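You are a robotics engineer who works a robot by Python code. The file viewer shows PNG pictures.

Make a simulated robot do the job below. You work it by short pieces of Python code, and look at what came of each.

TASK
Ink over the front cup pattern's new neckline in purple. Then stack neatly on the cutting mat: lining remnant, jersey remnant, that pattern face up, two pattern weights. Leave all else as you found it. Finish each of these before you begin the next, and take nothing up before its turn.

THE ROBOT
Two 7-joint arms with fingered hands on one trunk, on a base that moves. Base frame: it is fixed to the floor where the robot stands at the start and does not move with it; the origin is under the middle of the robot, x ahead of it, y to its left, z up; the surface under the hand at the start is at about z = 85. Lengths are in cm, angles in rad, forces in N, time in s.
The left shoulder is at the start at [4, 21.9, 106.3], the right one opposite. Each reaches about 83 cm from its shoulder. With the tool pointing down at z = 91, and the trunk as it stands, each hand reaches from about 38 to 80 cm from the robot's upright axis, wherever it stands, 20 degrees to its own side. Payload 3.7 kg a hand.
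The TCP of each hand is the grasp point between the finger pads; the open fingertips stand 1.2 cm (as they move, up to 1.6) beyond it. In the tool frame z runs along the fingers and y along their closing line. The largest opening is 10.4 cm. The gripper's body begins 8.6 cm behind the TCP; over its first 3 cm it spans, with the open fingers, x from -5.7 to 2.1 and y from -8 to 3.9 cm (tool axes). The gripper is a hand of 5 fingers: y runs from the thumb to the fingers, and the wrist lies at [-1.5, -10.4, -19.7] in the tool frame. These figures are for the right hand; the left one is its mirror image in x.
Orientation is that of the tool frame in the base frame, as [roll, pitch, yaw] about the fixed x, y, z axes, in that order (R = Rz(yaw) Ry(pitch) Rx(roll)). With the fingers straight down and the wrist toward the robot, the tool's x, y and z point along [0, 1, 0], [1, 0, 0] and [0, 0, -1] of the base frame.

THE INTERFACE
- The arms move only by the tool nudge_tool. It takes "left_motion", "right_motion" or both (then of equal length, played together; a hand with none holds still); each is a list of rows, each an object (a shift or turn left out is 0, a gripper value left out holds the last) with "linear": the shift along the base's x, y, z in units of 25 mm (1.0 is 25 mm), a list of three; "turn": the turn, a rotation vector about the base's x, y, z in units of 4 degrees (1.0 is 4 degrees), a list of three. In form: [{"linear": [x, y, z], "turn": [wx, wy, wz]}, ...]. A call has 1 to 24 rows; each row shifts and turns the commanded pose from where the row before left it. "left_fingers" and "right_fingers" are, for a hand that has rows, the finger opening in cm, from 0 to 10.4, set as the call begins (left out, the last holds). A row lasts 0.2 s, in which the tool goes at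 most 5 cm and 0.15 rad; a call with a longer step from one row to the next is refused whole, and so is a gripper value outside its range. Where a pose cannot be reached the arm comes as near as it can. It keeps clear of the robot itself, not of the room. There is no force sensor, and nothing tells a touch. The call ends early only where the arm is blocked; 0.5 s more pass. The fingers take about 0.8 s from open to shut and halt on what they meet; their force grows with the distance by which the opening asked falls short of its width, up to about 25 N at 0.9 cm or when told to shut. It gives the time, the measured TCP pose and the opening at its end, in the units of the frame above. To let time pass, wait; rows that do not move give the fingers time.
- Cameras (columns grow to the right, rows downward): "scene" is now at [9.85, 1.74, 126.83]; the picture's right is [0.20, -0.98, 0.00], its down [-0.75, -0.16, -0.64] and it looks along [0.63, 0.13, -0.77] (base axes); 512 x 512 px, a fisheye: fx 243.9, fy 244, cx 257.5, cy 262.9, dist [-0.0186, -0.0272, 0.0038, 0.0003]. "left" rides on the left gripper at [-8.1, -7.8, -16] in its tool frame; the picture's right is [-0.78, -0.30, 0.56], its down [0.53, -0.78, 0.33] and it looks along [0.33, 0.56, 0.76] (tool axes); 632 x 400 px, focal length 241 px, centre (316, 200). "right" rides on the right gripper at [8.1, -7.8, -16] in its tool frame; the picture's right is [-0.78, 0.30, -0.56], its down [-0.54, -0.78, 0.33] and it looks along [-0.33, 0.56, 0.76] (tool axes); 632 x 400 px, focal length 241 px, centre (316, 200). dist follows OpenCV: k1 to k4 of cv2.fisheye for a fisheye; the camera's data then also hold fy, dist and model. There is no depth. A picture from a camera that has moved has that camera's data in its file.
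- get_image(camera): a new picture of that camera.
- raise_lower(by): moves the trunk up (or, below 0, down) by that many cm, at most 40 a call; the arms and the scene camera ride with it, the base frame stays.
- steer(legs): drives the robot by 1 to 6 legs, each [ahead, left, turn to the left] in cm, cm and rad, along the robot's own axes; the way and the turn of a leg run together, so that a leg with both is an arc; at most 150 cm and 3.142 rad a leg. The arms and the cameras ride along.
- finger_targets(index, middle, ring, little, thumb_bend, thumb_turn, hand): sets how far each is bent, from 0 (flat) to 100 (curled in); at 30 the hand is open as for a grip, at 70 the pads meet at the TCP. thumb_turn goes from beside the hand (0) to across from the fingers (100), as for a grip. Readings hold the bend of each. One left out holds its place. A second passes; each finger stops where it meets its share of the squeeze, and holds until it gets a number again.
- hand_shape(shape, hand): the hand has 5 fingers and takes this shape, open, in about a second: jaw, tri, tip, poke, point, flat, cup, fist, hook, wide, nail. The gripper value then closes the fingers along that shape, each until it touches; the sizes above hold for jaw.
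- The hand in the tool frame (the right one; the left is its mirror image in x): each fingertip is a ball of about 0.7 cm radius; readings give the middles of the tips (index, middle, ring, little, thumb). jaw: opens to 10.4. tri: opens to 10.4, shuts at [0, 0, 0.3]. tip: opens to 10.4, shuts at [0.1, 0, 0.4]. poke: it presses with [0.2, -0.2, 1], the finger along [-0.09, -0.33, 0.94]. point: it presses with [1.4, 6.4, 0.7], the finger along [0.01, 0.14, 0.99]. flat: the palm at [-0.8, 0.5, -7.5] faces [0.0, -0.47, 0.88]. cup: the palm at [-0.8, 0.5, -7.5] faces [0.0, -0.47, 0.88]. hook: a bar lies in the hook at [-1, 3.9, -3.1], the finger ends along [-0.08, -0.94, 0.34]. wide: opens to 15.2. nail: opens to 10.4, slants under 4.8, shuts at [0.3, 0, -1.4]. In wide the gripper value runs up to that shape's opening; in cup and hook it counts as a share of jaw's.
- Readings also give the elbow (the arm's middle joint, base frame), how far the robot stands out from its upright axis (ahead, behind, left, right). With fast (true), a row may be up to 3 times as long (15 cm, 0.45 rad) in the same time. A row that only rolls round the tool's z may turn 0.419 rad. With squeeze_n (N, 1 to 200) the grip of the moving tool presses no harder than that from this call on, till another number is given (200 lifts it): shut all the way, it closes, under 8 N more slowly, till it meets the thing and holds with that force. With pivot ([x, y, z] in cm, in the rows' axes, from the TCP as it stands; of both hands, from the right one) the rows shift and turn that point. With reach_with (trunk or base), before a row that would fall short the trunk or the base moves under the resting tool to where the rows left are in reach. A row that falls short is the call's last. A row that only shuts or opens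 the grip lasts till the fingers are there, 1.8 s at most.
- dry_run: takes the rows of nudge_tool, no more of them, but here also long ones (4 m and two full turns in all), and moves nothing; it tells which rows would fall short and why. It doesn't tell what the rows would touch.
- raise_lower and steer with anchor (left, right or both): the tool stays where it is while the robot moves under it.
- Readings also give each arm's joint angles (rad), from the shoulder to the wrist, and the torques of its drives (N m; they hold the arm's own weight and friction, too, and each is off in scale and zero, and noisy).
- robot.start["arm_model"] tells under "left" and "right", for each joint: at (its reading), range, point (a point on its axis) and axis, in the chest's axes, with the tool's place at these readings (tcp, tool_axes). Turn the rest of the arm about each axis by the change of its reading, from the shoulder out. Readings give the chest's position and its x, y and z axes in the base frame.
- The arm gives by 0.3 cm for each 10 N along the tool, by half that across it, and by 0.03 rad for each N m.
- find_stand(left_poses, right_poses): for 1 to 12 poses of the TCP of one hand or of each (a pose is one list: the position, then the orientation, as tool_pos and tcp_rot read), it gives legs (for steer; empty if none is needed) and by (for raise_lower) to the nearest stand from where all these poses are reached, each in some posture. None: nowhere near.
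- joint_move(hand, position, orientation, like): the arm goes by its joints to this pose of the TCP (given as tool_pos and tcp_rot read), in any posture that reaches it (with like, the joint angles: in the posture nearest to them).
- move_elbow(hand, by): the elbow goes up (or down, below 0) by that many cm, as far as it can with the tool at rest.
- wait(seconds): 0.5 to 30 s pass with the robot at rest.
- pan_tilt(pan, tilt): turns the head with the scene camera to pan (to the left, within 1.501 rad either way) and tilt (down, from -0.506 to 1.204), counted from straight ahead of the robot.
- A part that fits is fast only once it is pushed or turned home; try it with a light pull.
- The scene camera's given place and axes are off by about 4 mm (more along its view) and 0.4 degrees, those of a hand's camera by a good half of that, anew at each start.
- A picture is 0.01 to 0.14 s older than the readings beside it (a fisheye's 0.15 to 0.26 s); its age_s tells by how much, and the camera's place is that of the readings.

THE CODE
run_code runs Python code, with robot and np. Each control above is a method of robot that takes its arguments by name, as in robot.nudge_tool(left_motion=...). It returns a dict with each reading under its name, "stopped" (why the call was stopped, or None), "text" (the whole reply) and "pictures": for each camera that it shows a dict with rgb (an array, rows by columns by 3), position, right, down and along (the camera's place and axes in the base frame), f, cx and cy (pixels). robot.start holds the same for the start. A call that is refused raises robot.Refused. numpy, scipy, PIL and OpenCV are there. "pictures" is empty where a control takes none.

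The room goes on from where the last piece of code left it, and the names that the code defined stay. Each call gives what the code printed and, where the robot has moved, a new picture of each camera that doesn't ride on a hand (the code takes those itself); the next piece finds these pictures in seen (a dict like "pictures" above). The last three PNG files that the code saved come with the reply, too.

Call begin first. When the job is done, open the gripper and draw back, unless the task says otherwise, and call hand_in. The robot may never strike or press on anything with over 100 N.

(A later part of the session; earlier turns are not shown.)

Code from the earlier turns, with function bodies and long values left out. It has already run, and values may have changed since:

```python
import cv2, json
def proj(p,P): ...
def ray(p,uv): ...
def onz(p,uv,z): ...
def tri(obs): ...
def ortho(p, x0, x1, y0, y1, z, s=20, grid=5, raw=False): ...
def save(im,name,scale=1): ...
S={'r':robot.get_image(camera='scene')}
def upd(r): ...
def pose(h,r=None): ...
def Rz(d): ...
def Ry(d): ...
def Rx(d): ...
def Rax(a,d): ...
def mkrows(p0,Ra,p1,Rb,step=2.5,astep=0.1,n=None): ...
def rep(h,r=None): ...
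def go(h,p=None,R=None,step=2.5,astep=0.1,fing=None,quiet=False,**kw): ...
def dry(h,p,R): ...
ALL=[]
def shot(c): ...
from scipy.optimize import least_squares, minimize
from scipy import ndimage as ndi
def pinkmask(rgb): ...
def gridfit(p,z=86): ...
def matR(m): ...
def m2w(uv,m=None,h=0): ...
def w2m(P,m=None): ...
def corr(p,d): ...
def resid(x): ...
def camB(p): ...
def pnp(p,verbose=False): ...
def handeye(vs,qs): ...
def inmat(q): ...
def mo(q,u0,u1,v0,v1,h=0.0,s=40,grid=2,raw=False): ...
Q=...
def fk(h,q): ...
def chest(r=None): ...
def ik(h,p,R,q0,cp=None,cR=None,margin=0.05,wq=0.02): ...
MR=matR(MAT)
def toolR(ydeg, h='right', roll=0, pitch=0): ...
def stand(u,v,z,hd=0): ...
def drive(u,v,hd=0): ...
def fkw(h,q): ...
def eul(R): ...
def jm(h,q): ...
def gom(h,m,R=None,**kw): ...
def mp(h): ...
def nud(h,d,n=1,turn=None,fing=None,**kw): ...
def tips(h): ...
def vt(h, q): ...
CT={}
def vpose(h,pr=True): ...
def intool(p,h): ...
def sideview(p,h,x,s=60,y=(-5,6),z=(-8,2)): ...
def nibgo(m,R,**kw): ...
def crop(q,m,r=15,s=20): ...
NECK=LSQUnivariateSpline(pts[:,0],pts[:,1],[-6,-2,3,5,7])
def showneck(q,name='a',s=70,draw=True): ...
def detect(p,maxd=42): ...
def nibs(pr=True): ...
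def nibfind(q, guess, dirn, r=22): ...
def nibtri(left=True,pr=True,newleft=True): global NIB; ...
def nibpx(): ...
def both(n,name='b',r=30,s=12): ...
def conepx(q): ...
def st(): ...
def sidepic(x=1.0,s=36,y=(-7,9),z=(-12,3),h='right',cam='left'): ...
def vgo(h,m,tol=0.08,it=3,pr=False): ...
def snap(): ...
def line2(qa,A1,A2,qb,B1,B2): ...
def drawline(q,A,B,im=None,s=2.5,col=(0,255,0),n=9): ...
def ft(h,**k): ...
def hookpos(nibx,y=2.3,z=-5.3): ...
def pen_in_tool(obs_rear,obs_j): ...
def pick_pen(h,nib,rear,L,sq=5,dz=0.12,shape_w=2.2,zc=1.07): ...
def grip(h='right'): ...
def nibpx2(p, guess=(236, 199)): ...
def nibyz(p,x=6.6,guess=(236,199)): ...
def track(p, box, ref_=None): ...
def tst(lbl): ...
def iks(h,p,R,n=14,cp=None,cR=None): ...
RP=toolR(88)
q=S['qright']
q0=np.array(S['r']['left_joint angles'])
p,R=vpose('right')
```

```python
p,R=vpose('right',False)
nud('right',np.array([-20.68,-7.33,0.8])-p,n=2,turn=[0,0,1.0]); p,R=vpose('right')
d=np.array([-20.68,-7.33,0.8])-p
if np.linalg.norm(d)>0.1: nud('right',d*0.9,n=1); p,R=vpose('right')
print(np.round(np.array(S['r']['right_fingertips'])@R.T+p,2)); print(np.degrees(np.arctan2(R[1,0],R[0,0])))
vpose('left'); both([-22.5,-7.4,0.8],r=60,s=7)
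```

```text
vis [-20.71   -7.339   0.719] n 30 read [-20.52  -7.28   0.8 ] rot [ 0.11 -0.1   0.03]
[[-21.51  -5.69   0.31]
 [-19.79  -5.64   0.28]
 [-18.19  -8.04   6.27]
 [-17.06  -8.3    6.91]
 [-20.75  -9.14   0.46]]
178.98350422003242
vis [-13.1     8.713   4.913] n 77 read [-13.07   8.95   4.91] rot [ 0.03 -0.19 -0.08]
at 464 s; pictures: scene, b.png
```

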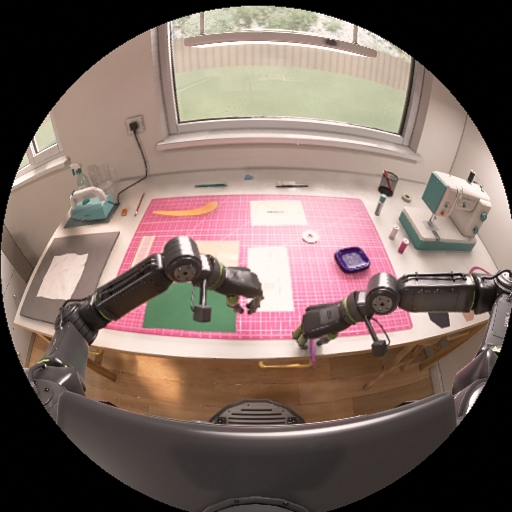

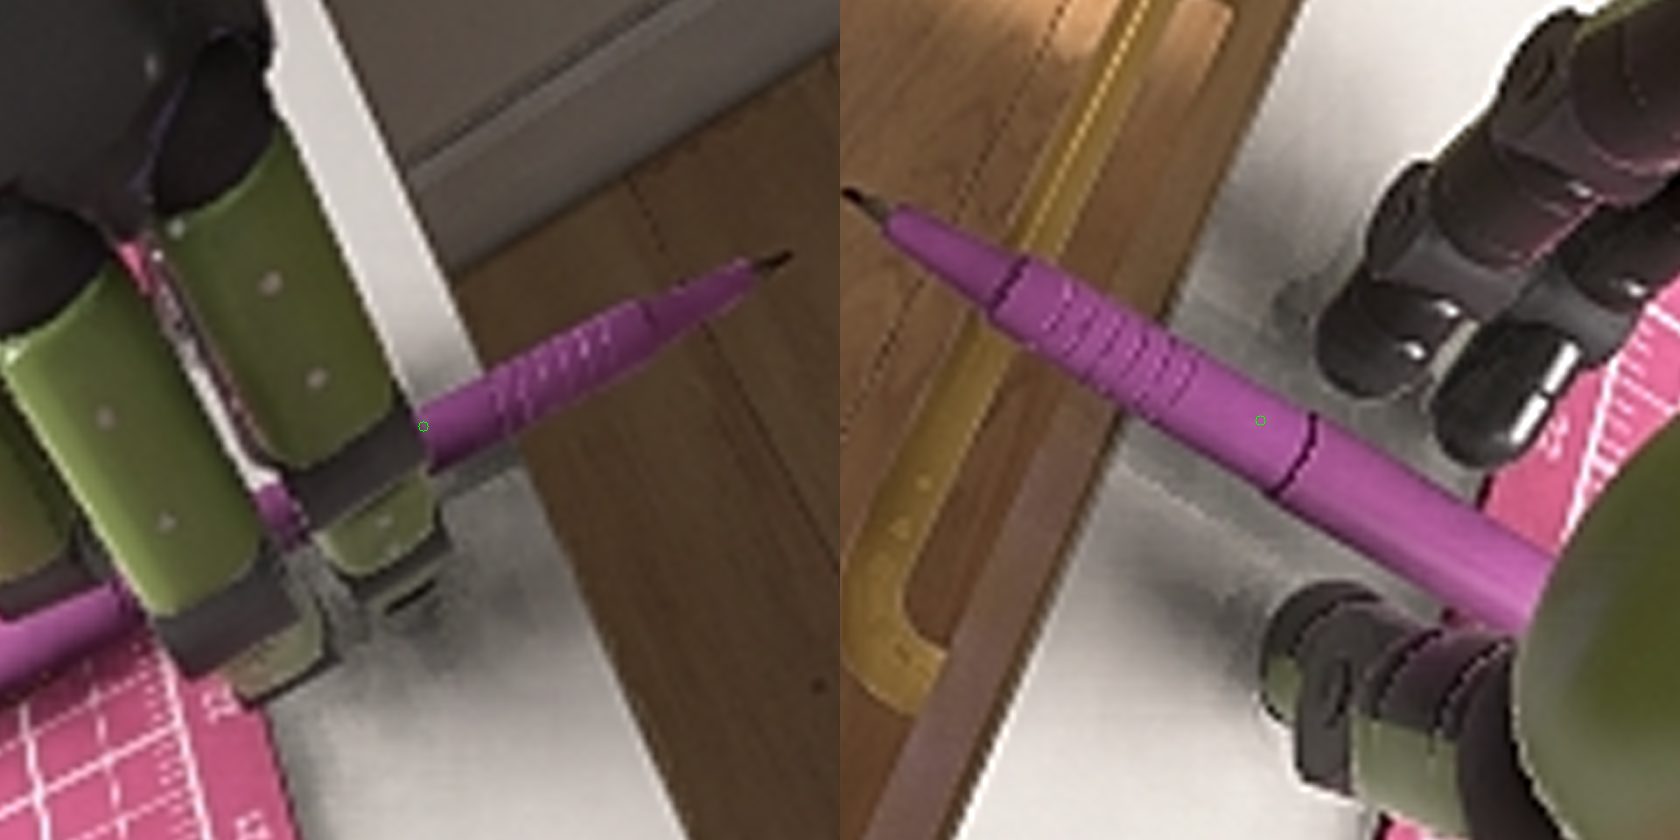

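```python
nud('right',[0,0,0.06],n=1); p,R=vpose('right')
nud('right',[0,0,0],n=1,fing=0,squeeze_n=5); print(grip())
nud('right',[0,0,0],n=4); print(grip()); p,R=vpose('right')
nud('right',[0,0,1.5],n=4); print(grip())
nud('right',[6,0,1.0],n=6); print(grip())
p,R=vpose('right'); vpose('left'); both(p+R@np.array([3,0,0.3]),r=60,s=7)
```

```text
vis [-20.742  -7.399   0.726] n 39 read [-20.54  -7.34   0.81] rot [ 0.13 -0.18  0.01]
(0.76, [[0.91, 0.9, 0.44], [-0.84, 1.15, 0.31], [0.0, -1.25, 0.27]])
(0.7, [[0.89, 0.87, 0.44], [-0.76, 0.97, 0.46], [0.0, -1.25, 0.27]])
vis [-20.734  -7.354   0.735] n 33 read [-20.55  -7.3    0.82] rot [ 0.13 -0.1   0.  ]
(0.7, [[0.89, 0.87, 0.44], [-0.76, 0.97, 0.46], [0.0, -1.25, 0.27]])
(0.69, [[0.89, 0.87, 0.44], [-0.76, 0.97, 0.46], [0.0, -1.25, 0.27]])
vis [-14.756  -7.268   3.164] n 112 read [-14.61  -7.27   3.29] rot [ 0.07 -0.07  0.02]
vis [-13.055   8.699   4.836] n 72 read [-13.04   8.89   4.95] rot [-0.08 -0.06  0.05]
at 469 s; pictures: scene, b.png
```

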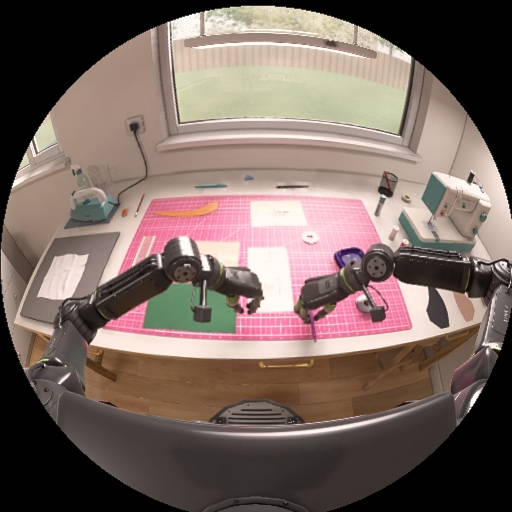

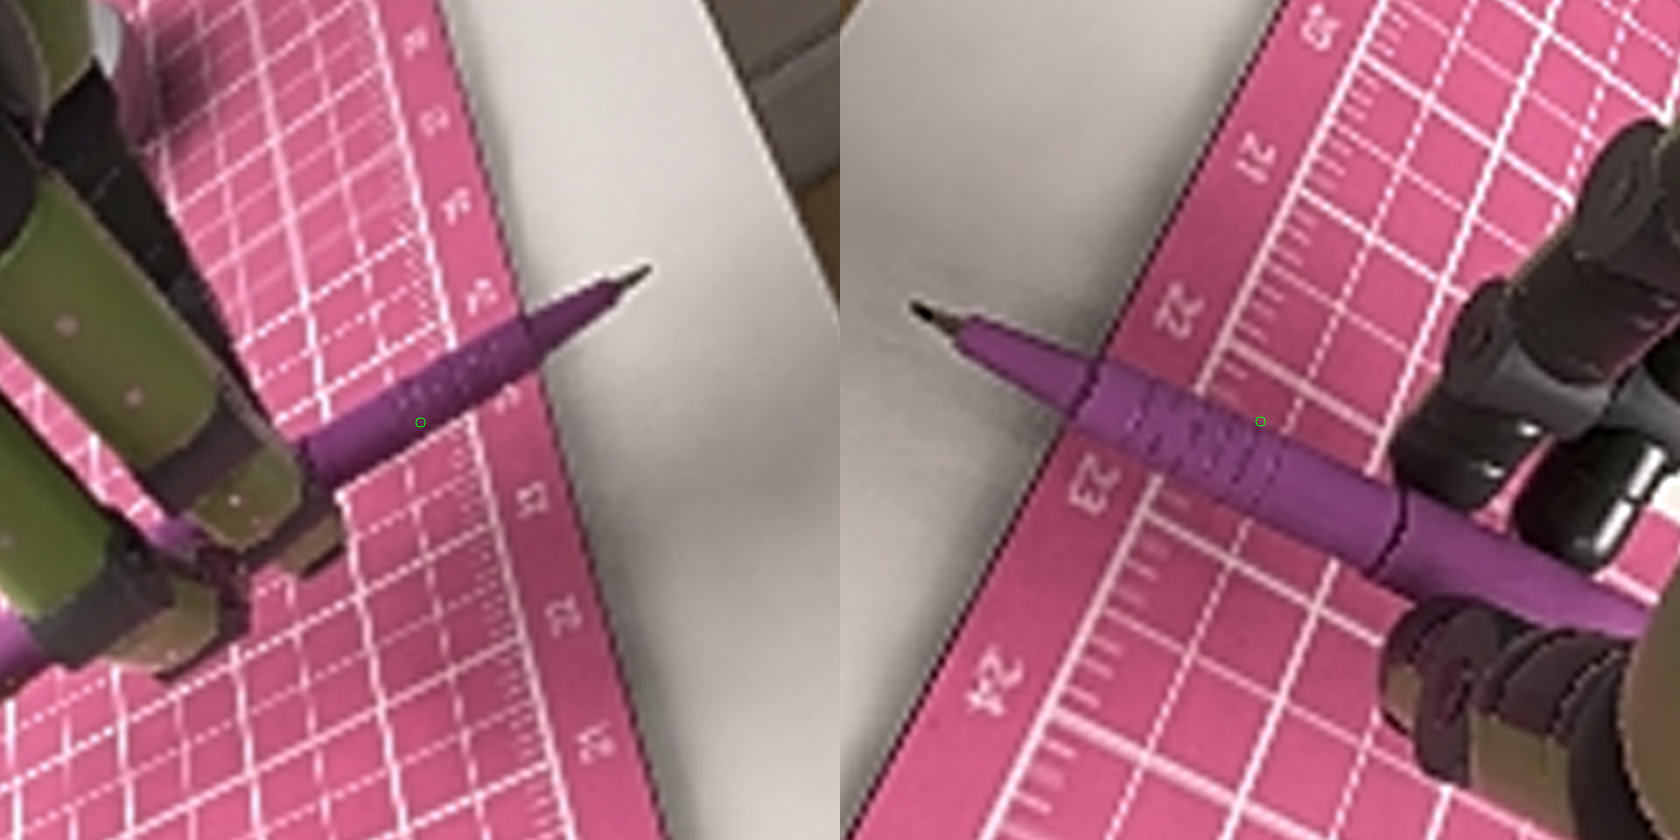

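```python
c=p+R@np.array([3,0,0.3])
_,ol=crop(S['qleft'],c,r=60,s=7); _,orr=crop(S['qright'],c,r=60,s=7)
def uc(o,xy,s=7): return np.array(o)+(np.array(xy)+0.5)/s-0.5
X,d,e=line2(inmat(S['qleft']),uc(ol,(651,268)),uc(ol,(314,465)),inmat(S['qright']),uc(orr,(72,305)),uc(orr,(552,530)))
t=R.T@(X-p); dt=R.T@d; dt*=np.sign(dt[0]); print(t,dt,e,'at x=0',t-dt*t[0]/dt[0])
NIB=t.copy(); X,t=nibtri()
NIB=t.copy(); PAX=dt.copy()
```

```text
plane angle 73.82046341043161
[ 6.67955271 -0.75529644  0.59018404] [ 0.99512752 -0.07897877  0.05902171] [array([-0.,  0.]), array([-0., -0.])] at x=0 [ 0.         -0.22517053  0.19401509]
nib [-21.41  -7.92   2.57] tool [ 6.64 -0.76  0.58] e 0.4 px [228.  206.3] w 0.69 [[0.89, 0.87, 0.44], [-0.76, 0.97, 0.46], [0.0, -1.25, 0.27]]
at 469 s; pictures: none, as the robot has not moved
```

```python
gom('left',[-3.3,12.4,5.1],toolR(12,'left'),step=2,quiet=True); vpose('left'); Q['e1']=S['qleft']
gom('left',[3.6,13.0,5.6],toolR(12,'left'),step=2,quiet=True); vpose('left'); Q['e2']=S['qleft']; rep('left'); print(grip())
def gimg(q,s=30):
    im=mo(q,-12,13.5,-5.5,10,0.03,s=s,raw=True).astype(np.float32); g=im[...,1]; valid=(im.sum(-1)>0)
    return g,valid
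def reg(q0,q1,s=30,box=None):
    g0,v0=gimg(q0,s); g1,v1=gimg(q1,s)
    def hp(g): 
        b=cv2.GaussianBlur(cv2.dilate(g,np.ones((15,15))),(0,0),6); return cv2.GaussianBlur(1-g/np.maximum(b,1),(0,0),2.0)
    a,b=hp(g0),hp(g1)
    uu=13.5-np.arange(g0.shape[0])/s; vv=10-np.arange(g0.shape[1])/s; UU,VV=np.meshgrid(uu,vv,indexing='ij')
    box=box or (-10.2,11.3,-3.5,7.4)
    m=(UU>box[0])&(UU<box[1])&(VV>box[2])&(VV<box[3])&(cv2.erode(v0.astype(np.uint8),np.ones((25,25)))>0)&(cv2.erode(v1.astype(np.uint8),np.ones((55,55)))>0)
    P=np.stack([UU[m],VV[m]],-1)[::3]; av=a[m][::3]
    def f(x):
        c,sn=np.cos(x[2]),np.sin(x[2]); u=c*P[:,0]-sn*P[:,1]+x[0]; v=sn*P[:,0]+c*P[:,1]+x[1]
        return x[3]*ndi.map_coordinates(b,[(13.5-u)*s,(10-v)*s],order=1)+x[4]-av
    r=least_squares(f,np.r_[PT,1,0],diff_step=None,x_scale=[.1,.1,.01,1,.1])
    return r.x[:3],np.corrcoef(r.fun+av,av)[0,1]
PT=np.array([-0.12,0.47,0.005])
print(reg(Q['c1'],Q['e1']),reg(Q['b'],Q['e2']),reg(Q['c1'],Q['e2']))
save(np.hstack([mo(q,-12,13.5,-5.5,9.5,0.03,s=40) for q in (Q['e1'],Q['e2'])]),'a')
```

```text
vis [-3.385 12.395  5.234] n 138 read [-3.51 12.49  5.27] rot [-0.06 -0.05  0.02]
vis [ 3.835 12.916  5.348] n 170 read [ 3.84 12.9   5.43] rot [-0.01 -0.05 -0.04]
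left [62.13, 27.31, 90.87] [-3.14, 0.0, 1.572] w 0.39 q [0.857, 0.262, -0.915, 1.649, 0.257, -1.672, 1.061] elb [40.36, 54.13, 101.05] stop None
(0.49, [[0.87, 0.91, 0.41], [-0.88, 1.07, 0.46], [-0.02, -1.35, 0.33]])
(array([-0.13321139,  0.48808571,  0.00559929]), np.float64(0.9833211348462175)) (array([-0.13573939,  0.4889023 ,  0.00585278]), np.float64(0.9923459555875341)) (array([-0.13686967,  0.48576472,  0.0058455 ]), np.float64(0.9788216152982203))
at 474 s; pictures: scene, a.png
```

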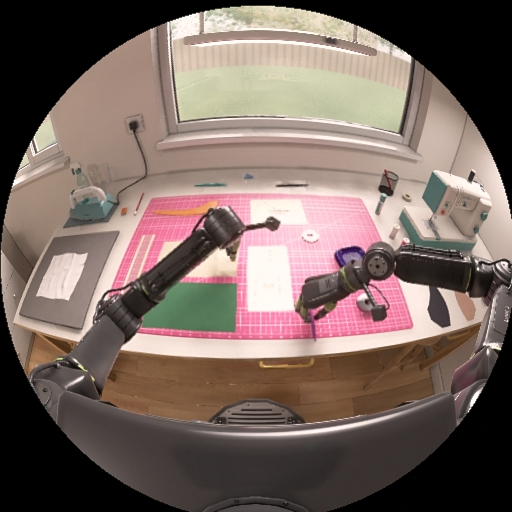

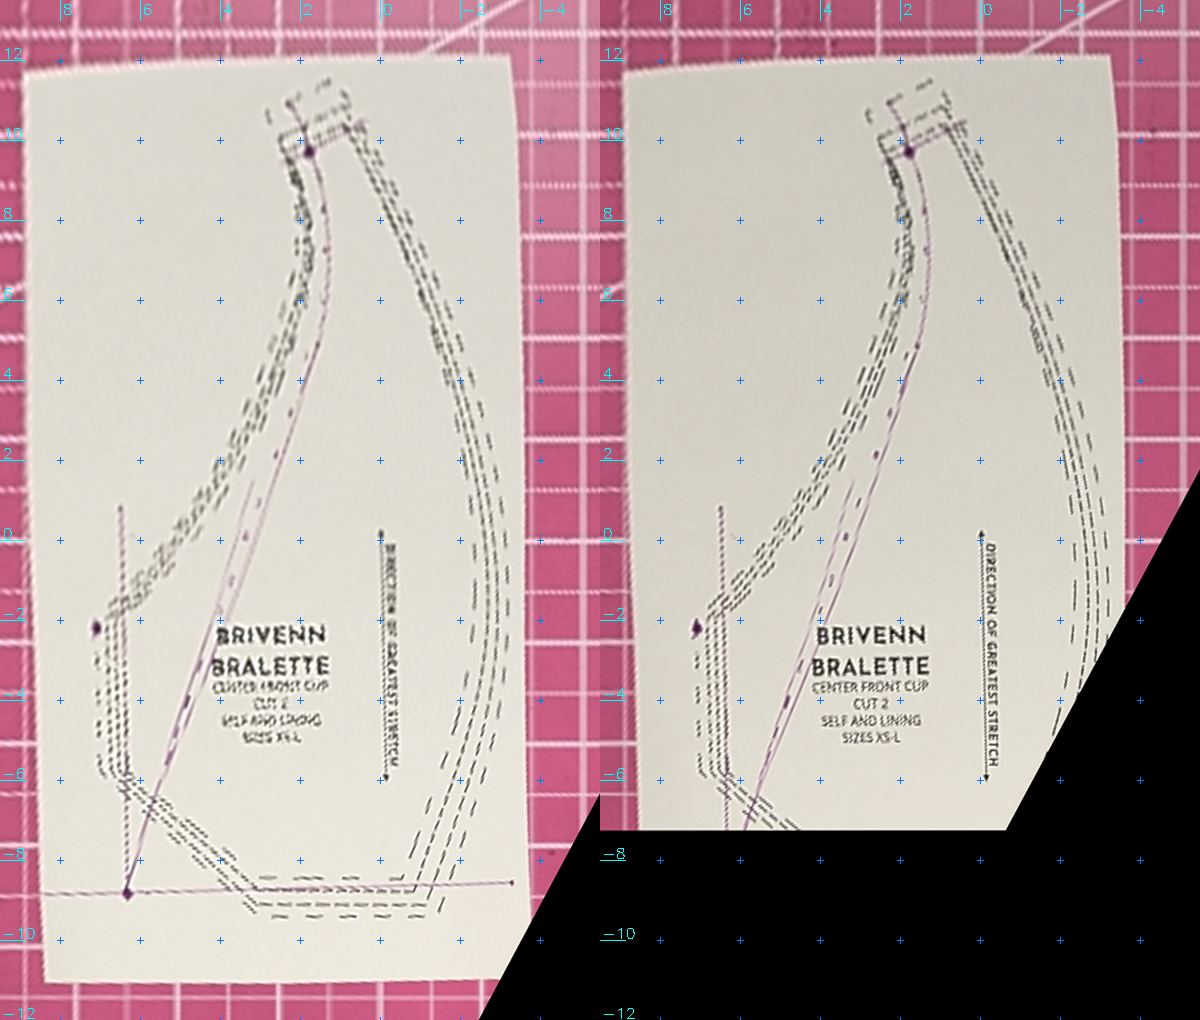

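```python
PT=np.array([-0.135,0.488,0.0058])
def p2m(P,T=None):
    T=PT if T is None else T; P=np.asarray(P,float); c,sn=np.cos(T[2]),np.sin(T[2])
    return np.stack([c*P[...,0]-sn*P[...,1]+T[0],sn*P[...,0]+c*P[...,1]+T[1]],-1)
def m2p(P,T=None):
    T=PT if T is None else T; P=np.asarray(P,float)[...,:2]-T[:2]; c,sn=np.cos(T[2]),np.sin(T[2])
    return np.stack([c*P[...,0]+sn*P[...,1],-sn*P[...,0]+c*P[...,1]],-1)
def LN(u): return p2m(np.stack([np.asarray(u,float),NECK(u)],-1))
print([(round(u,1),round(float(NECK(u)),2)) for u in np.r_[np.arange(-8.67,10,1.5),9.85,10.2,10.6,11.1]])
im=mo(Q['e2'],-1,12.5,-0.5,5,0.03,s=80); im2=mo(Q['e1'],-11,2.5,2,7.5,0.03,s=80)
for u in np.arange(-8.67,10.6,0.4):
    a=LN(u); cv2.circle(im,(int(round((5-a[1])*80)),int(round((12.5-a[0])*80))),2,(0,200,0),-1); cv2.circle(im2,(int(round((7.5-a[1])*80)),int(round((2.5-a[0])*80))),2,(0,200,0),-1)
save(np.hstack([im,im2]),'a')
p,R=vpose('right',False); qr=inmat(S['qright']); g=proj(qr,p+R@NIB); d=g-proj(qr,p+R@NIB-R[:,0]*0.5); d/=np.linalg.norm(d); print(nibfind(qr,g-4*d,d),g)
def Rwrite(hd,xz=-0.81,zz=-0.25):
    yz=-np.sqrt(1-xz**2-zz**2)
    pit=np.degrees(np.arcsin(yz)); rol=np.degrees(np.arctan2(-xz,-zz))
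    return toolR(hd,roll=rol,pitch=pit)
RWB=Rwrite(170); Rm=MR.T@RWB; print(np.round(Rm,2))
for u in (10.2,5,0,-5,-8.67):
    n=np.r_[LN(u),0.03]; tc=n-Rm@NIB
    o=iks('right',m2w(tc),RWB,n=8); o=[t for t in o if t[1][5]>0]
    print(u,'tcp',np.round(tc,1),'cam',np.round(tc+Rm@[8.1,-7.8,-16],1),'wrist',np.round(tc+Rm@[-1.5,-10.4,-19.7],1))
    for t in o[:3]: print('    ',round(t[0],2),np.round(t[1],2),np.round(t[2]))
```

```text
[(np.float64(-8.7), 5.91), (np.float64(-7.2), 5.5), (np.float64(-5.7), 4.97), (np.float64(-4.2), 4.36), (np.float64(-2.7), 3.74), (np.float64(-1.2), 3.15), (np.float64(0.3), 2.62), (np.float64(1.8), 2.11), (np.float64(3.3), 1.6), (np.float64(4.8), 1.12), (np.float64(6.3), 0.83), (np.float64(7.8), 0.78), (np.float64(9.3), 1.05), (np.float64(9.8), 1.23), (np.float64(10.2), 1.38), (np.float64(10.6), 1.58), (np.float64(11.1), 1.87)]
[229.8965695  203.70082458] [228.35228832 206.43439666]
[[ 0.45 -0.83  0.32]
 [-0.38  0.15  0.91]
 [-0.81 -0.53 -0.25]]
10.2 tcp [6.3 4.  5.2] cam [ 11.3 -14.8   6.7] wrist [  8.  -14.9  16.8]
     0.74 [ 1.34  0.35 -1.82  0.77 -0.39  1.26 -0.59] [-17. -25.  28.]
     0.54 [ 1.06  0.3  -1.    0.77 -1.16  1.46 -0.37] [-20. -24.  21.]
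     0.12 [ 1.52 -0.28  2.37  0.77  1.73  1.7  -1.13] [-16.  -9.  32.]
5 tcp [1.1 3.7 5.2] cam [  6.1 -15.1   6.7] wrist [  2.8 -15.3  16.8]
     0.73 [ 1.02  0.51 -1.17  1.17 -1.02  1.27 -0.26] [-22. -30.  21.]
     0.5 [ 0.81  0.38 -0.71  1.17 -1.4   1.51 -0.17] [-24. -26.  15.]
0 tcp [-3.9  5.3  5.2] cam [  1.1 -13.5   6.7] wrist [ -2.2 -13.7  16.8]
     1.0 [ 1.14  0.64 -1.49  1.44 -0.84  1.   -0.24] [-23. -33.  24.]
     0.9 [ 0.99  0.62 -1.26  1.44 -1.02  1.11 -0.15] [-24. -33.  21.]
     0.53 [ 0.66  0.41 -0.65  1.44 -1.47  1.48 -0.03] [-28. -27.  12.]
-5 tcp [-9.   7.3  5.2] cam [ -3.9 -11.6   6.7] wrist [ -7.2 -11.7  16.8]
     0.83 [ 0.72  0.59 -0.96  1.67 -1.32  1.18  0.06] [-28. -32.  15.]
     0.46 [ 0.47  0.34 -0.5   1.67 -1.64  1.54  0.09] [-32. -25.   9.]
-8.67 tcp [-12.6   8.4   5.2] cam [ -7.6 -10.4   6.7] wrist [-10.9 -10.5  16.8]
     0.7 [ 0.84  0.69 -1.22  1.81 -1.24  0.95  0.1 ] [-27. -35.  18.]
     0.7 [ 0.6   0.58 -0.87  1.81 -1.45  1.19  0.16] [-31. -32.  13.]
     0.68 [ 1.35  0.7  -1.89  1.81 -0.69  0.61 -0.24] [-22. -35.  29.]
at 474 s; pictures: a.png
```

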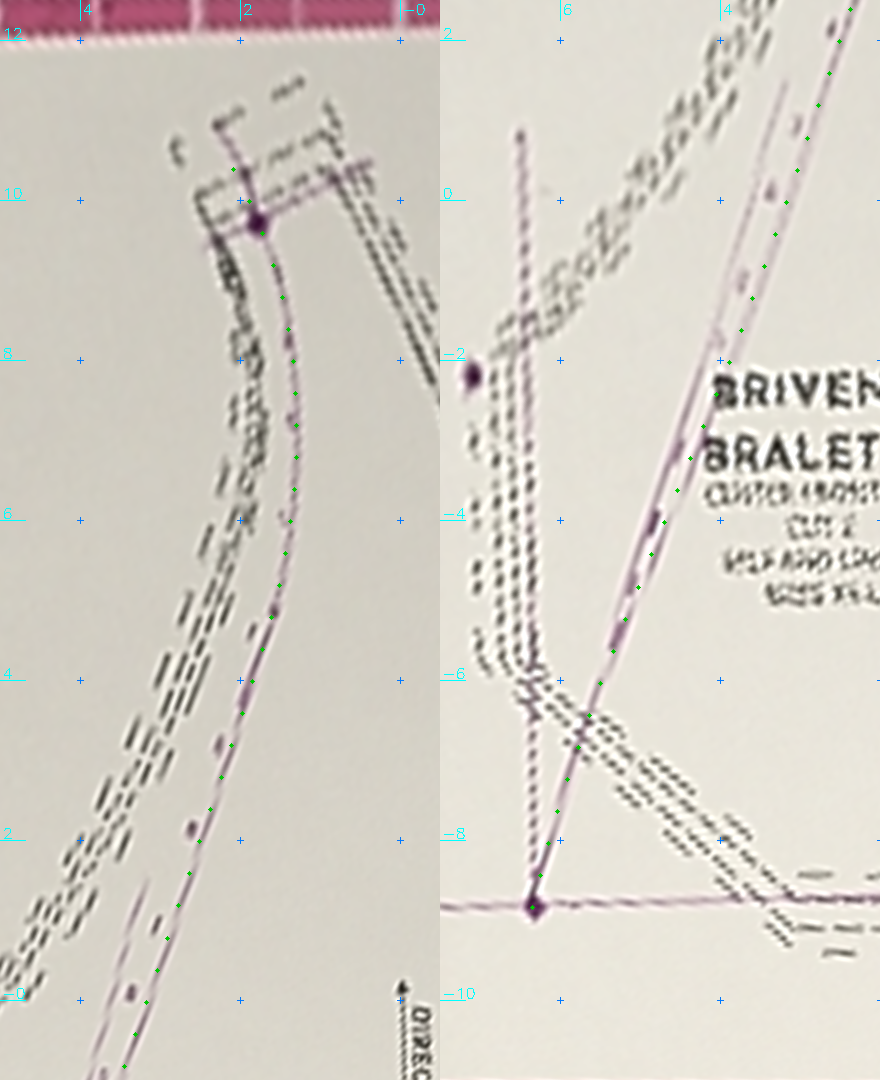

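```python
def nibcrop(q,r=30,s=10,c=(245,215)):
    x0,y0=c[0]-r,c[1]-r; M=np.array([[s,0,(0.5-x0)*s-0.5],[0,s,(0.5-y0)*s-0.5]],float)
    return cv2.warpAffine(q['rgb'],M,(2*r*s,2*r*s),flags=cv2.INTER_CUBIC)
rs=[a for a in ALL if a['cam']=='right'][-4:]
ims=[nibcrop(a,r=25,s=8) for a in rs]
out=[]
for k in range(3):
    upd(robot.wait(seconds=4)); a=shot('right'); out.append(nibcrop(a,r=25,s=8)); print(grip(), nibfind(a,g-4*d,d))
save(np.vstack([np.hstack(ims),np.hstack(out+[out[-1]*0])]),'a')
```

```text
(0.56, [[0.87, 0.91, 0.41], [-0.92, 1.01, 0.43], [-0.02, -1.35, 0.33]]) [229.67235859 204.13191666]
(0.48, [[0.87, 0.91, 0.41], [-0.89, 0.83, 0.39], [-0.02, -1.35, 0.33]]) [229.6598891  203.75348541]
(0.55, [[0.89, 0.8, 0.44], [-0.86, 0.97, 0.33], [-0.02, -1.35, 0.33]]) [227.97100018 206.79123757]
at 486 s; pictures: scene, a.png
```

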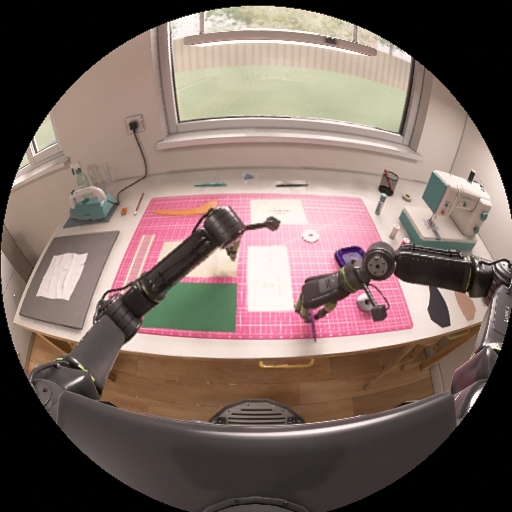

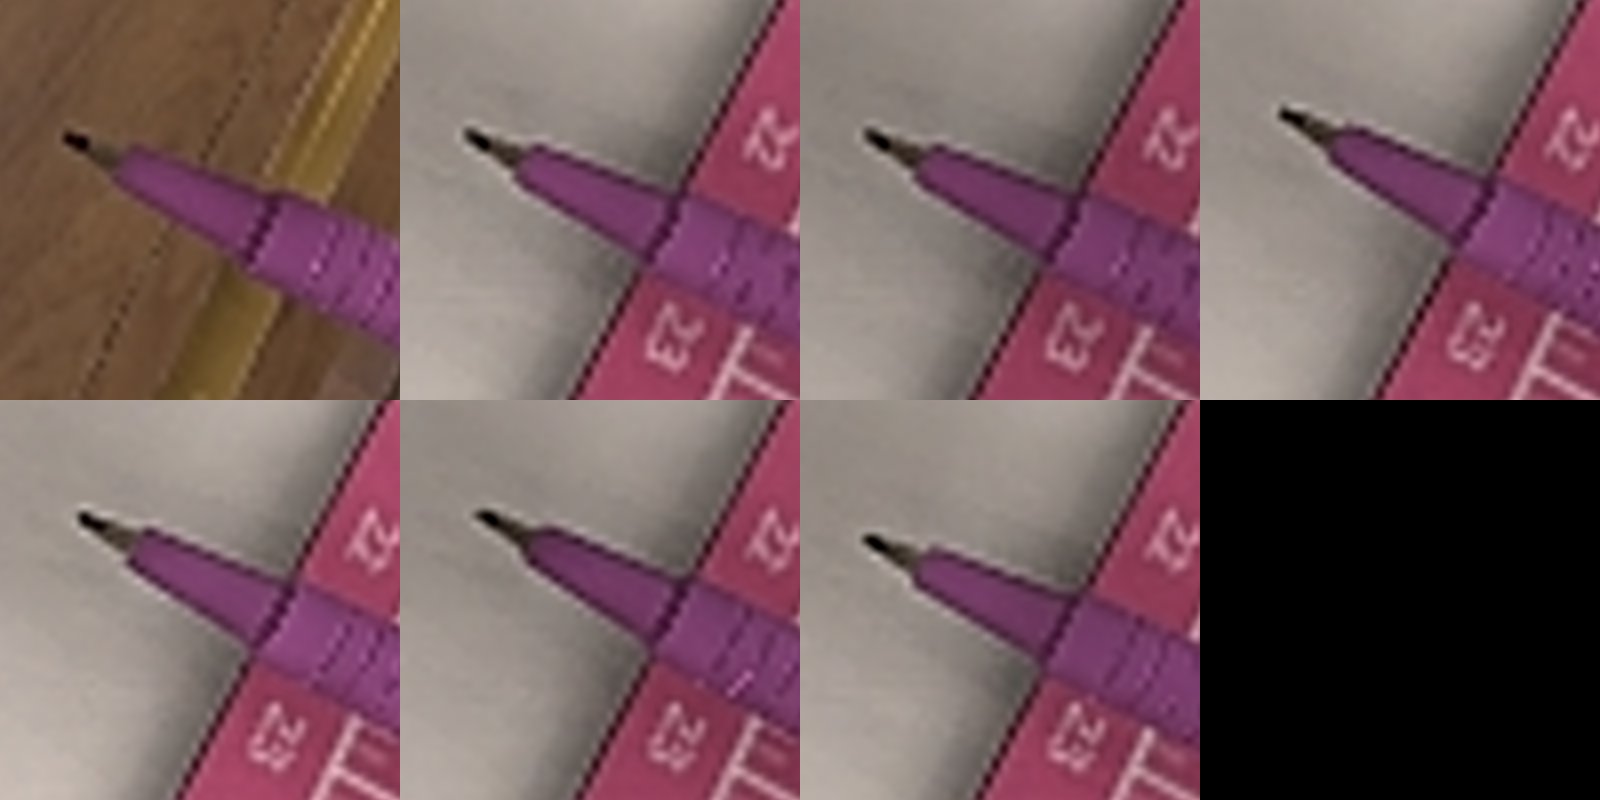

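```python
q0=np.array(S['r']['left_joint angles'])
for m,yd in (([15,15.5,5],-45),([13,15.5,5],-45),([13,15.5,5],-35)):
    qq,e,pts=ik('left',m2w(m),toolR(yd,'left'),q0); print(yd,m,np.round(qq,2),round(e,2),np.round(w2m(pts[3])))
gom('left',[8,26,9],toolR(-45,'left'),step=2,quiet=True); rep('left')
gom('right',[-5,-8,13],toolR(89),step=1.5,quiet=True); rep('right'); print(grip())
qa=np.array(S['r']['right_joint angles'])
qb,e,pts=ik('right',m2w([-3,-3,14]),RWB,np.array([1.3,0.7,-1.5,1.4,-0.9,1.0,-0.3])); print(np.round(qb,2),e)
for t in np.linspace(0,1,9):
    pw,Rw,pts=fkw('right',qa+(qb-qa)*t)
    print(round(t,2),'tcp',np.round(w2m(pw),1),'nib',np.round(w2m(pw+Rw@NIB),1),'rear',np.round(w2m(pw+Rw@[-9.4,0,0]),1),'cam',np.round(w2m(pw+Rw@[8.1,-7.8,-16]),1))
```

```text
-45 [15, 15.5, 5] [ 1.1   0.23 -0.8   0.87  1.06 -1.11 -0.43] 0.0 [-19.  34.  22.]
-45 [13, 15.5, 5] [ 1.05  0.3  -0.82  1.03  1.05 -1.13 -0.34] 0.0 [-20.  36.  21.]
-35 [13, 15.5, 5] [ 1.04  0.32 -0.86  1.12  0.93 -1.11 -0.07] 0.0 [-20.  36.  21.]
left [68.92, 39.6, 94.52] [3.137, 0.0, 0.58] w 0.39 q [0.979, 0.634, -0.745, 1.384, 1.208, -1.25, -0.325] elb [40.78, 65.74, 106.92] stop None
right [49.31, 8.68, 98.39] [3.14, 0.001, 2.919] w 0.47 q [1.616, 0.867, -1.71, 1.693, 2.08, -1.007, -0.901] elb [22.9, -17.22, 121.51] stop None
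(0.47, [[0.89, 0.8, 0.44], [-0.94, 1.05, 0.4], [-0.02, -1.35, 0.33]])
[ 1.3   0.85 -1.47  1.51 -0.72  1.2  -0.23] 4.922056079951881e-06
0.0 tcp [-5.1 -8.1 13.2] nib [-11.7  -8.7  12.6] rear [ 4.3 -8.2 13.2] cam [-13.3 -15.8  29.1]
0.12 tcp [ 4.  -9.2 13.4] nib [-2.  -9.  10.4] rear [ 12.7 -10.5  16.8] cam [-10.4 -15.   25.2]
0.25 tcp [11.2 -9.6 16.9] nib [ 6.7 -9.2 11.9] rear [ 17.9 -11.4  23.2] cam [ -6.8 -15.   22.3]
0.38 tcp [15.  -8.7 22. ] nib [12.5 -8.3 15.8] rear [ 19.1 -10.3  30.3] cam [ -3.4 -15.3  20.7]
0.5 tcp [15.  -6.2 26.6] nib [14.6 -6.1 19.9] rear [16.6 -7.2 35.8] cam [ -0.7 -15.8  19.9]
0.62 tcp [11.9 -3.  28.5] nib [13.1 -3.2 21.9] rear [11.3 -3.2 37.9] cam [  0.9 -16.3  19.3]
0.75 tcp [ 6.9 -0.3 26.7] nib [ 9.3 -1.  20.5] rear [ 4.7  0.3 35.8] cam [  1.7 -17.2  18.3]
0.88 tcp [ 1.5  0.  21.3] nib [ 4.8 -1.2 15.6] rear [-1.9  2.  29.9] cam [  1.9 -19.   16.9]
1.0 tcp [-3. -3. 14.] nib [ 0.8 -5.1  8.9] rear [-7.2  0.6 21.6] cam [  2.  -21.8  15.6]
at 491 s; pictures: scene
```

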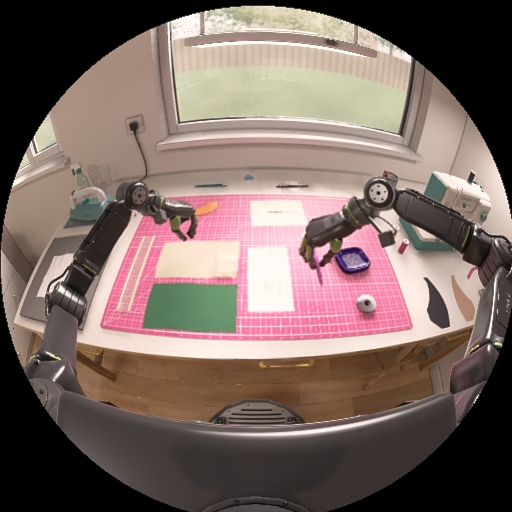

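```python
def nibpx():
    a=shot('right'); t=intool(a,'right'); g=proj(t,NIB); d=g-proj(t,NIB-np.array([.5,0,0])); d/=np.linalg.norm(d)
    return nibfind(a,g-4*d,d),a
ims=[]
for t in (0.3,0.65,1.0):
    jm('right',qa+(qb-qa)*t); x,a=nibpx(); print(grip(),np.round(x,1)); ims.append(nibcrop(a,r=50,s=5,c=(265,220)))
    if S['r']['right_grip_width']<0.2: break
save(np.hstack(ims),'a'); save(a['rgb'],'b',2)
```

```text
right [66.69, 3.5, 104.16] [2.944, 0.882, 2.642] w 0.47 q [1.473, 0.867, -1.578, 1.642, 1.237, -0.372, -0.728] elb [23.35, -17.03, 119.1] stop None
(0.47, [[0.89, 0.8, 0.44], [-0.94, 1.05, 0.4], [-0.02, -1.35, 0.33]]) [228.9 205.4]
right [65.93, 10.83, 114.14] [-0.351, 1.471, -0.085] w 0.47 q [1.391, 0.864, -1.525, 1.58, 0.223, 0.424, -0.436] elb [22.78, -16.76, 117.38] stop None
(0.47, [[0.89, 0.8, 0.44], [-0.94, 1.05, 0.4], [-0.02, -1.35, 0.33]]) [210.8 186. ]
right [52.28, 13.0, 99.83] [-2.011, 0.94, -0.91] w 0.46 q [1.312, 0.86, -1.489, 1.518, -0.707, 1.187, -0.239] elb [22.88, -16.98, 115.73] stop None
(0.46, [[0.83, 0.89, 0.35], [-0.94, 1.05, 0.4], [-0.02, -1.35, 0.33]]) [221.8 198.3]
at 497 s; pictures: scene, a.png, b.png
```

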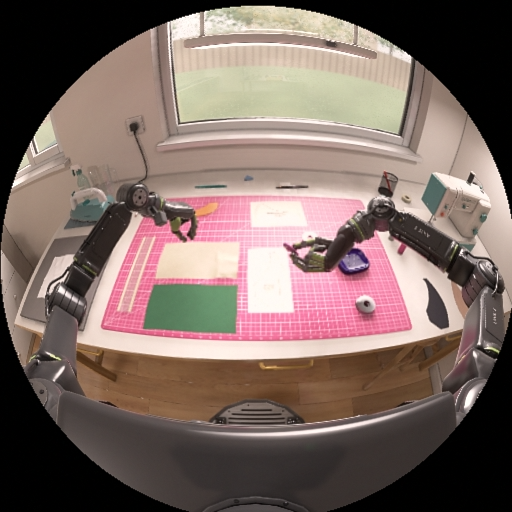

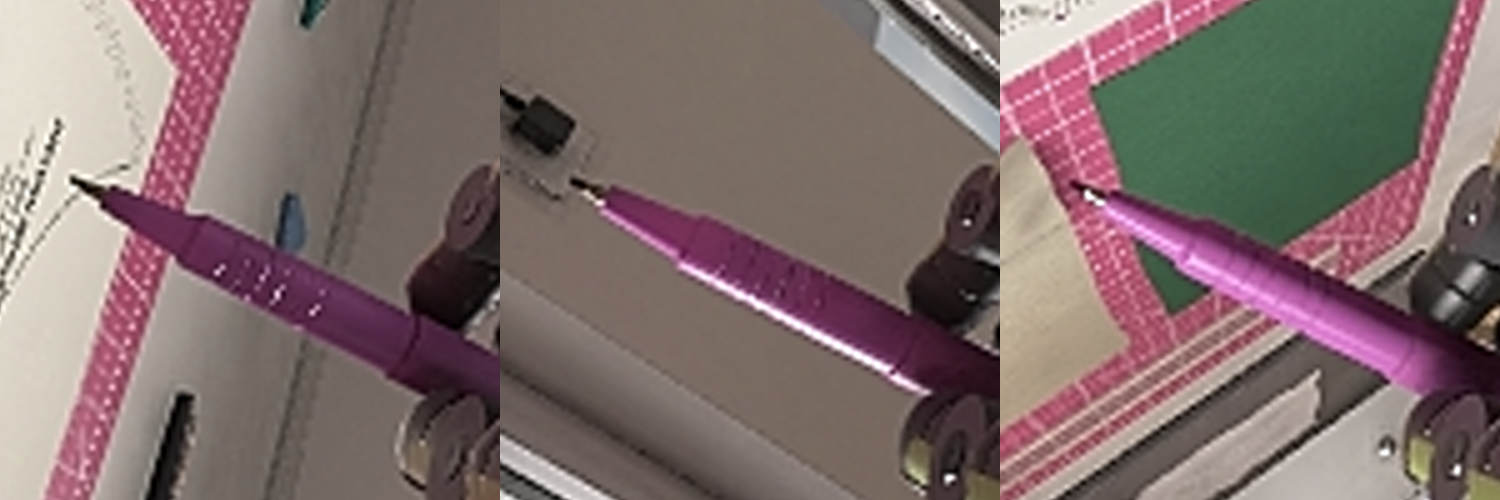

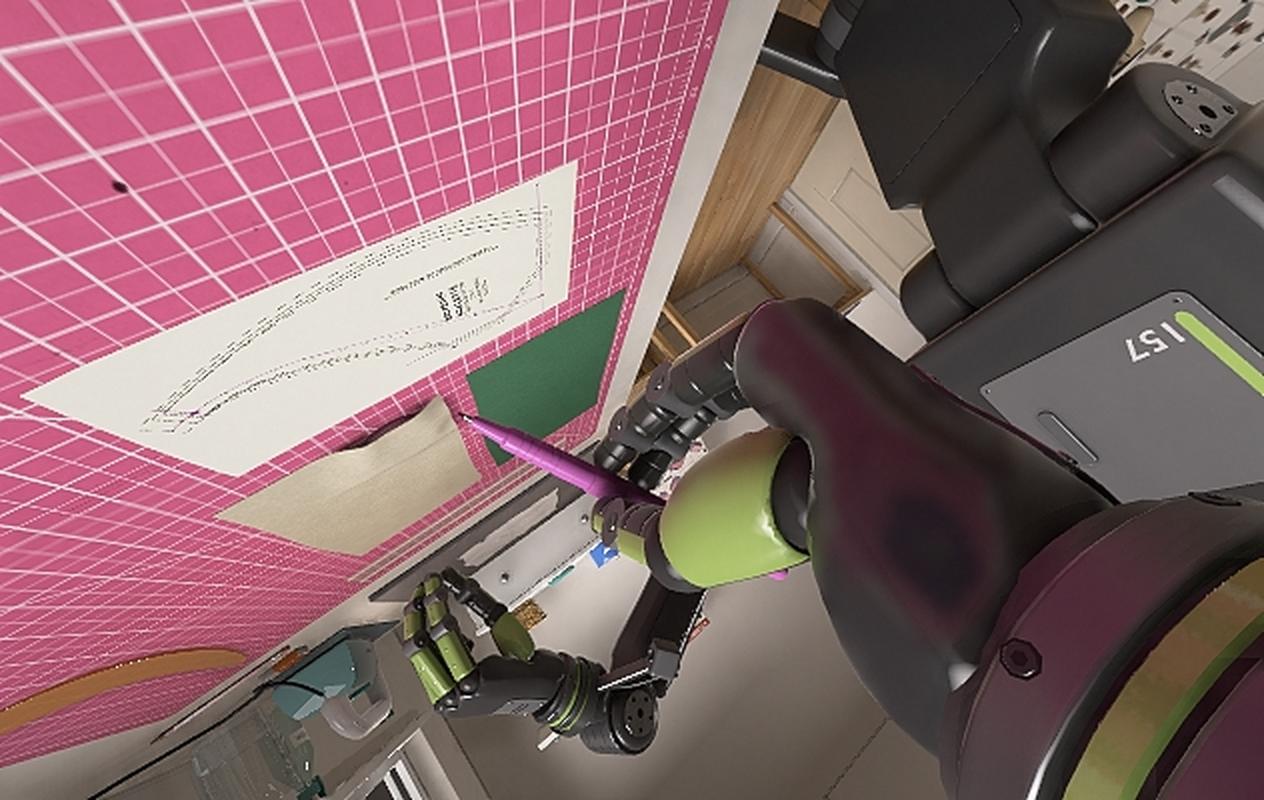

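```python
nibgo(np.r_[LN(9.85),3.0],RWB,step=1.2,quiet=True); rep('right')
gom('left',[13,16,5],toolR(-45,'left'),step=2,quiet=True); rep('left')
p,R=vpose('right'); vpose('left')
save(S['qleft']['rgb'],'a',2); save(S['qright']['rgb'],'b',2)
save(np.hstack([mo(q,0,10,-14,-4,0,s=40) for q in (Q['d1'],Q['d2'],S['qleft'])]),'c')
```

```text
right [62.36, 18.16, 93.55] [-2.011, 0.945, -0.907] w 0.48 q [1.265, 0.422, -1.48, 0.904, -0.712, 1.299, -0.401] elb [31.81, -6.92, 111.86] stop None
left [71.52, 28.24, 90.63] [-3.141, 0.004, 0.582] w 0.39 q [1.058, 0.321, -0.846, 1.07, 1.065, -1.131, -0.309] elb [43.57, 55.79, 106.78] stop None
vis [5.948 4.025 8.1  ] n 119 read [5.97 3.94 8.12] rot [0.27 0.06 0.03]
vis [12.901 15.634  5.154] n 145 read [12.84 15.73  5.19] rot [ 0.02 -0.18  0.05]
at 502 s; pictures: scene, a.png, b.png, c.png
```

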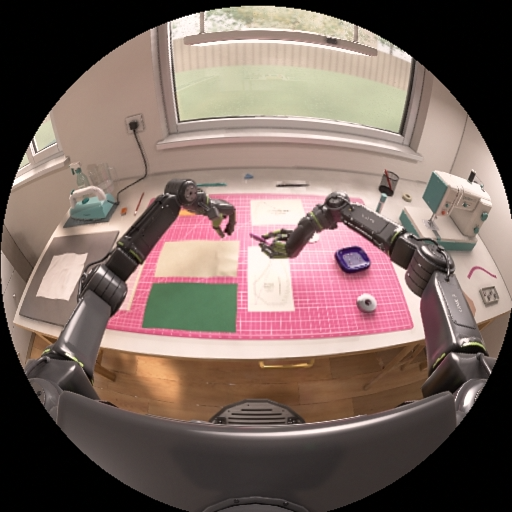

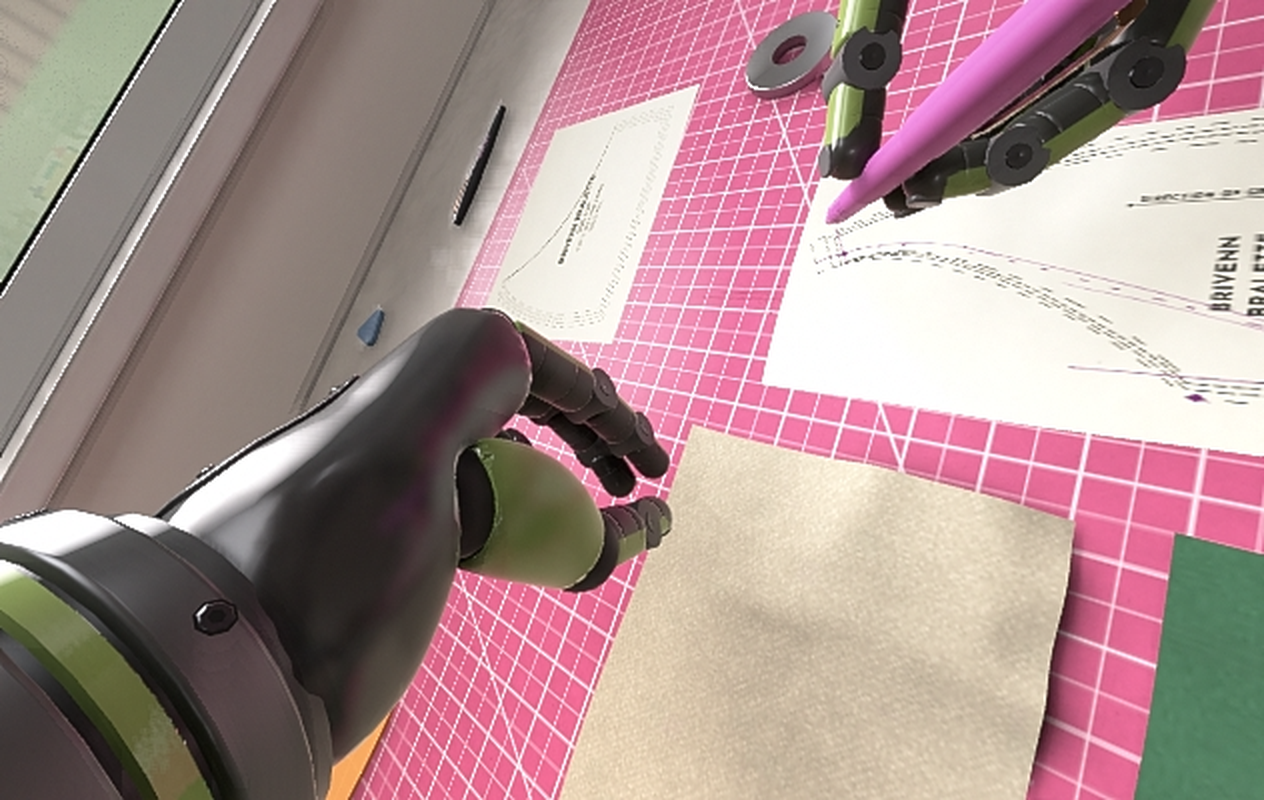

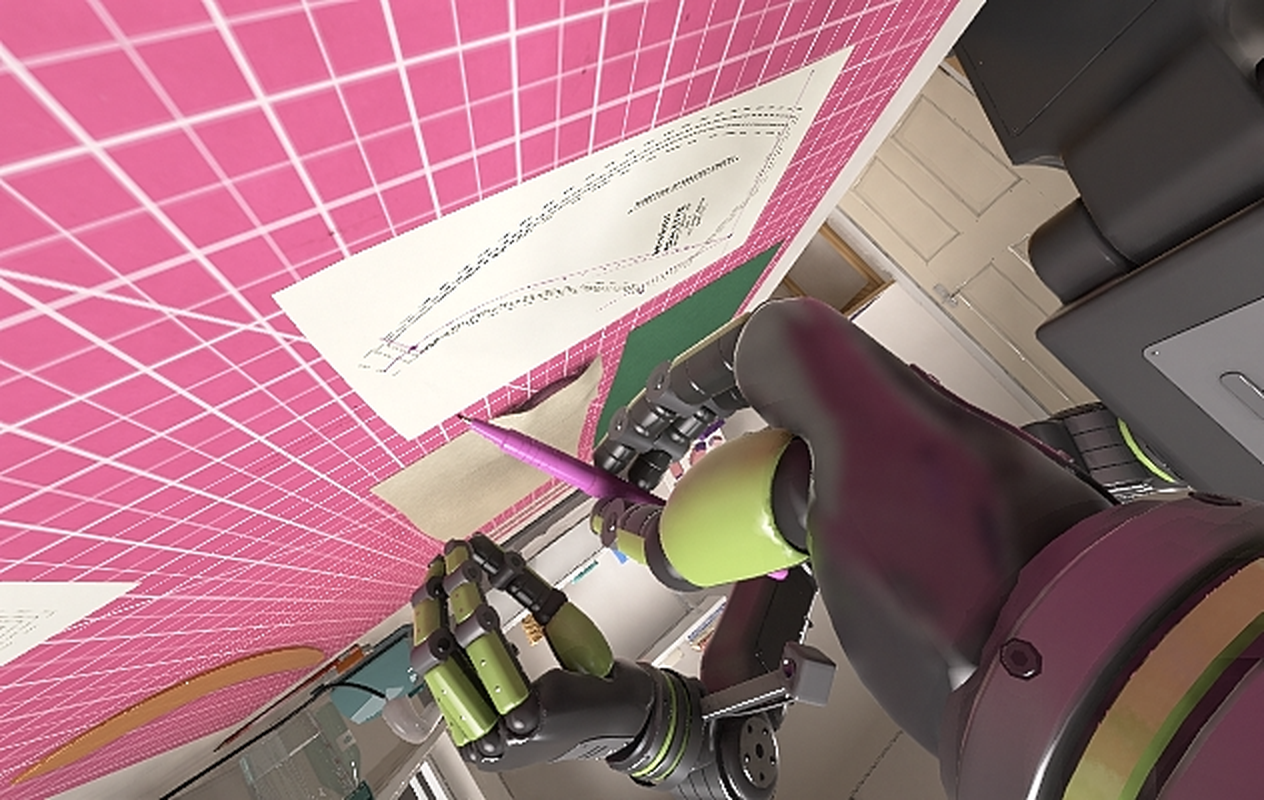

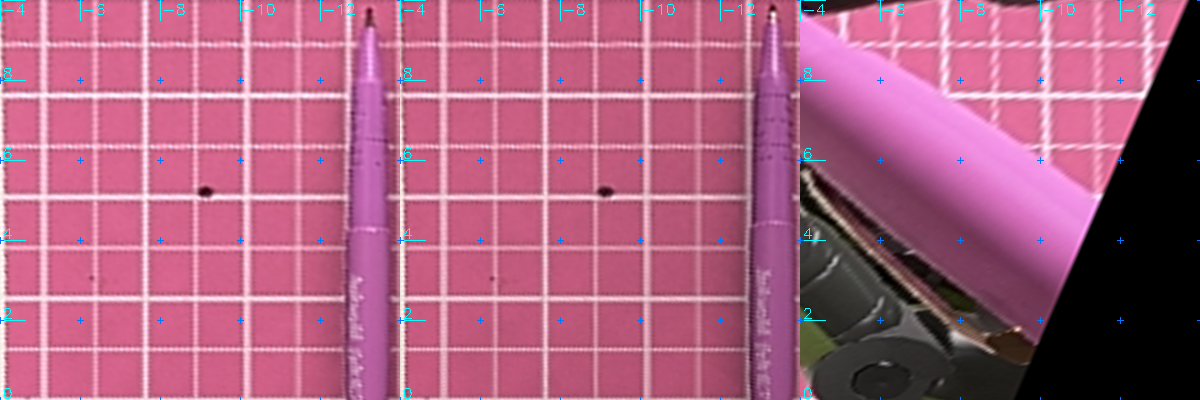

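```python
def camat(h,m,Rb):
    Rm=MR.T@Rb; B=Rm@CT[h][1]; return dict(position=np.array(m)+Rm@CT[h][0],right=B[:,0],down=B[:,1],along=B[:,2],f=241,cx=316,cy=200)
q0=np.array(S['r']['left_joint angles'])
for m,yd,pit in (([11,14,4],-80,0),([11,15,4],-70,0),([10,14,4],-75,15),([12,14,4],-70,20),([13,14,4],-65,25)):
    Rb=toolR(yd,'left',pitch=pit); c=camat('left',m,Rb)
    qq,e,pts=ik('left',m2w(m),Rb,q0)
    print(m,yd,pit,'cam',np.round(c['position'],1),[np.round(proj(c,np.r_[LN(u),0])).tolist() for u in (10,0,-8.67)],np.round(qq,2),round(e,2))
gom('left',[11,15,4],toolR(-72,'left',pitch=10),step=2,quiet=True); rep('left')
p,R=vpose('right'); vpose('left'); save(S['qleft']['rgb'],'a',2)
both(p+R@NIB)
```

```text
[11, 14, 4] -80 0 cam [ 1.7 20.3 19.9] [[330.0, 147.0], [421.0, 107.0], [557.0, 69.0]] [ 1.15  0.16 -0.76  0.67  1.33 -1.34 -1.15] 0.0
[11, 15, 4] -70 0 cam [ 0.8 19.6 19.9] [[346.0, 134.0], [447.0, 104.0], [606.0, 81.0]] [ 1.09  0.25 -0.79  0.86  1.29 -1.26 -0.9 ] 0.0
[10, 14, 4] -75 15 cam [-0.8 23.2 17.4] [[346.0, 167.0], [436.0, 134.0], [578.0, 101.0]] [ 0.96  0.28 -0.62  0.91  1.46 -1.23 -1.13] 0.0
[12, 14, 4] -70 20 cam [ 0.1 23.2 16.3] [[374.0, 164.0], [478.0, 132.0], [664.0, 95.0]] [ 0.94  0.26 -0.56  0.85  1.48 -1.15 -1.17] 0.0
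[13, 14, 4] -65 25 cam [-0.1 23.1 15.1] [[396.0, 166.0], [513.0, 135.0], [756.0, 95.0]] [ 0.89  0.27 -0.51  0.89  1.5  -1.06 -1.16] 0.0
left [69.61, 27.92, 89.35] [2.964, -0.005, 0.109] w 0.39 q [1.014, 0.3, -0.719, 0.906, 1.433, -1.201, -1.038] elb [43.24, 55.14, 105.45] stop None
vis [5.953 4.044 8.097] n 116 read [5.96 3.96 8.11] rot [0.27 0.07 0.04]
vis [11.01  14.777  3.937] n 97 read [11.04 15.03  3.91] rot [ 0.05 -0.01 -0.02]
at 504 s; pictures: scene, a.png, b.png
```

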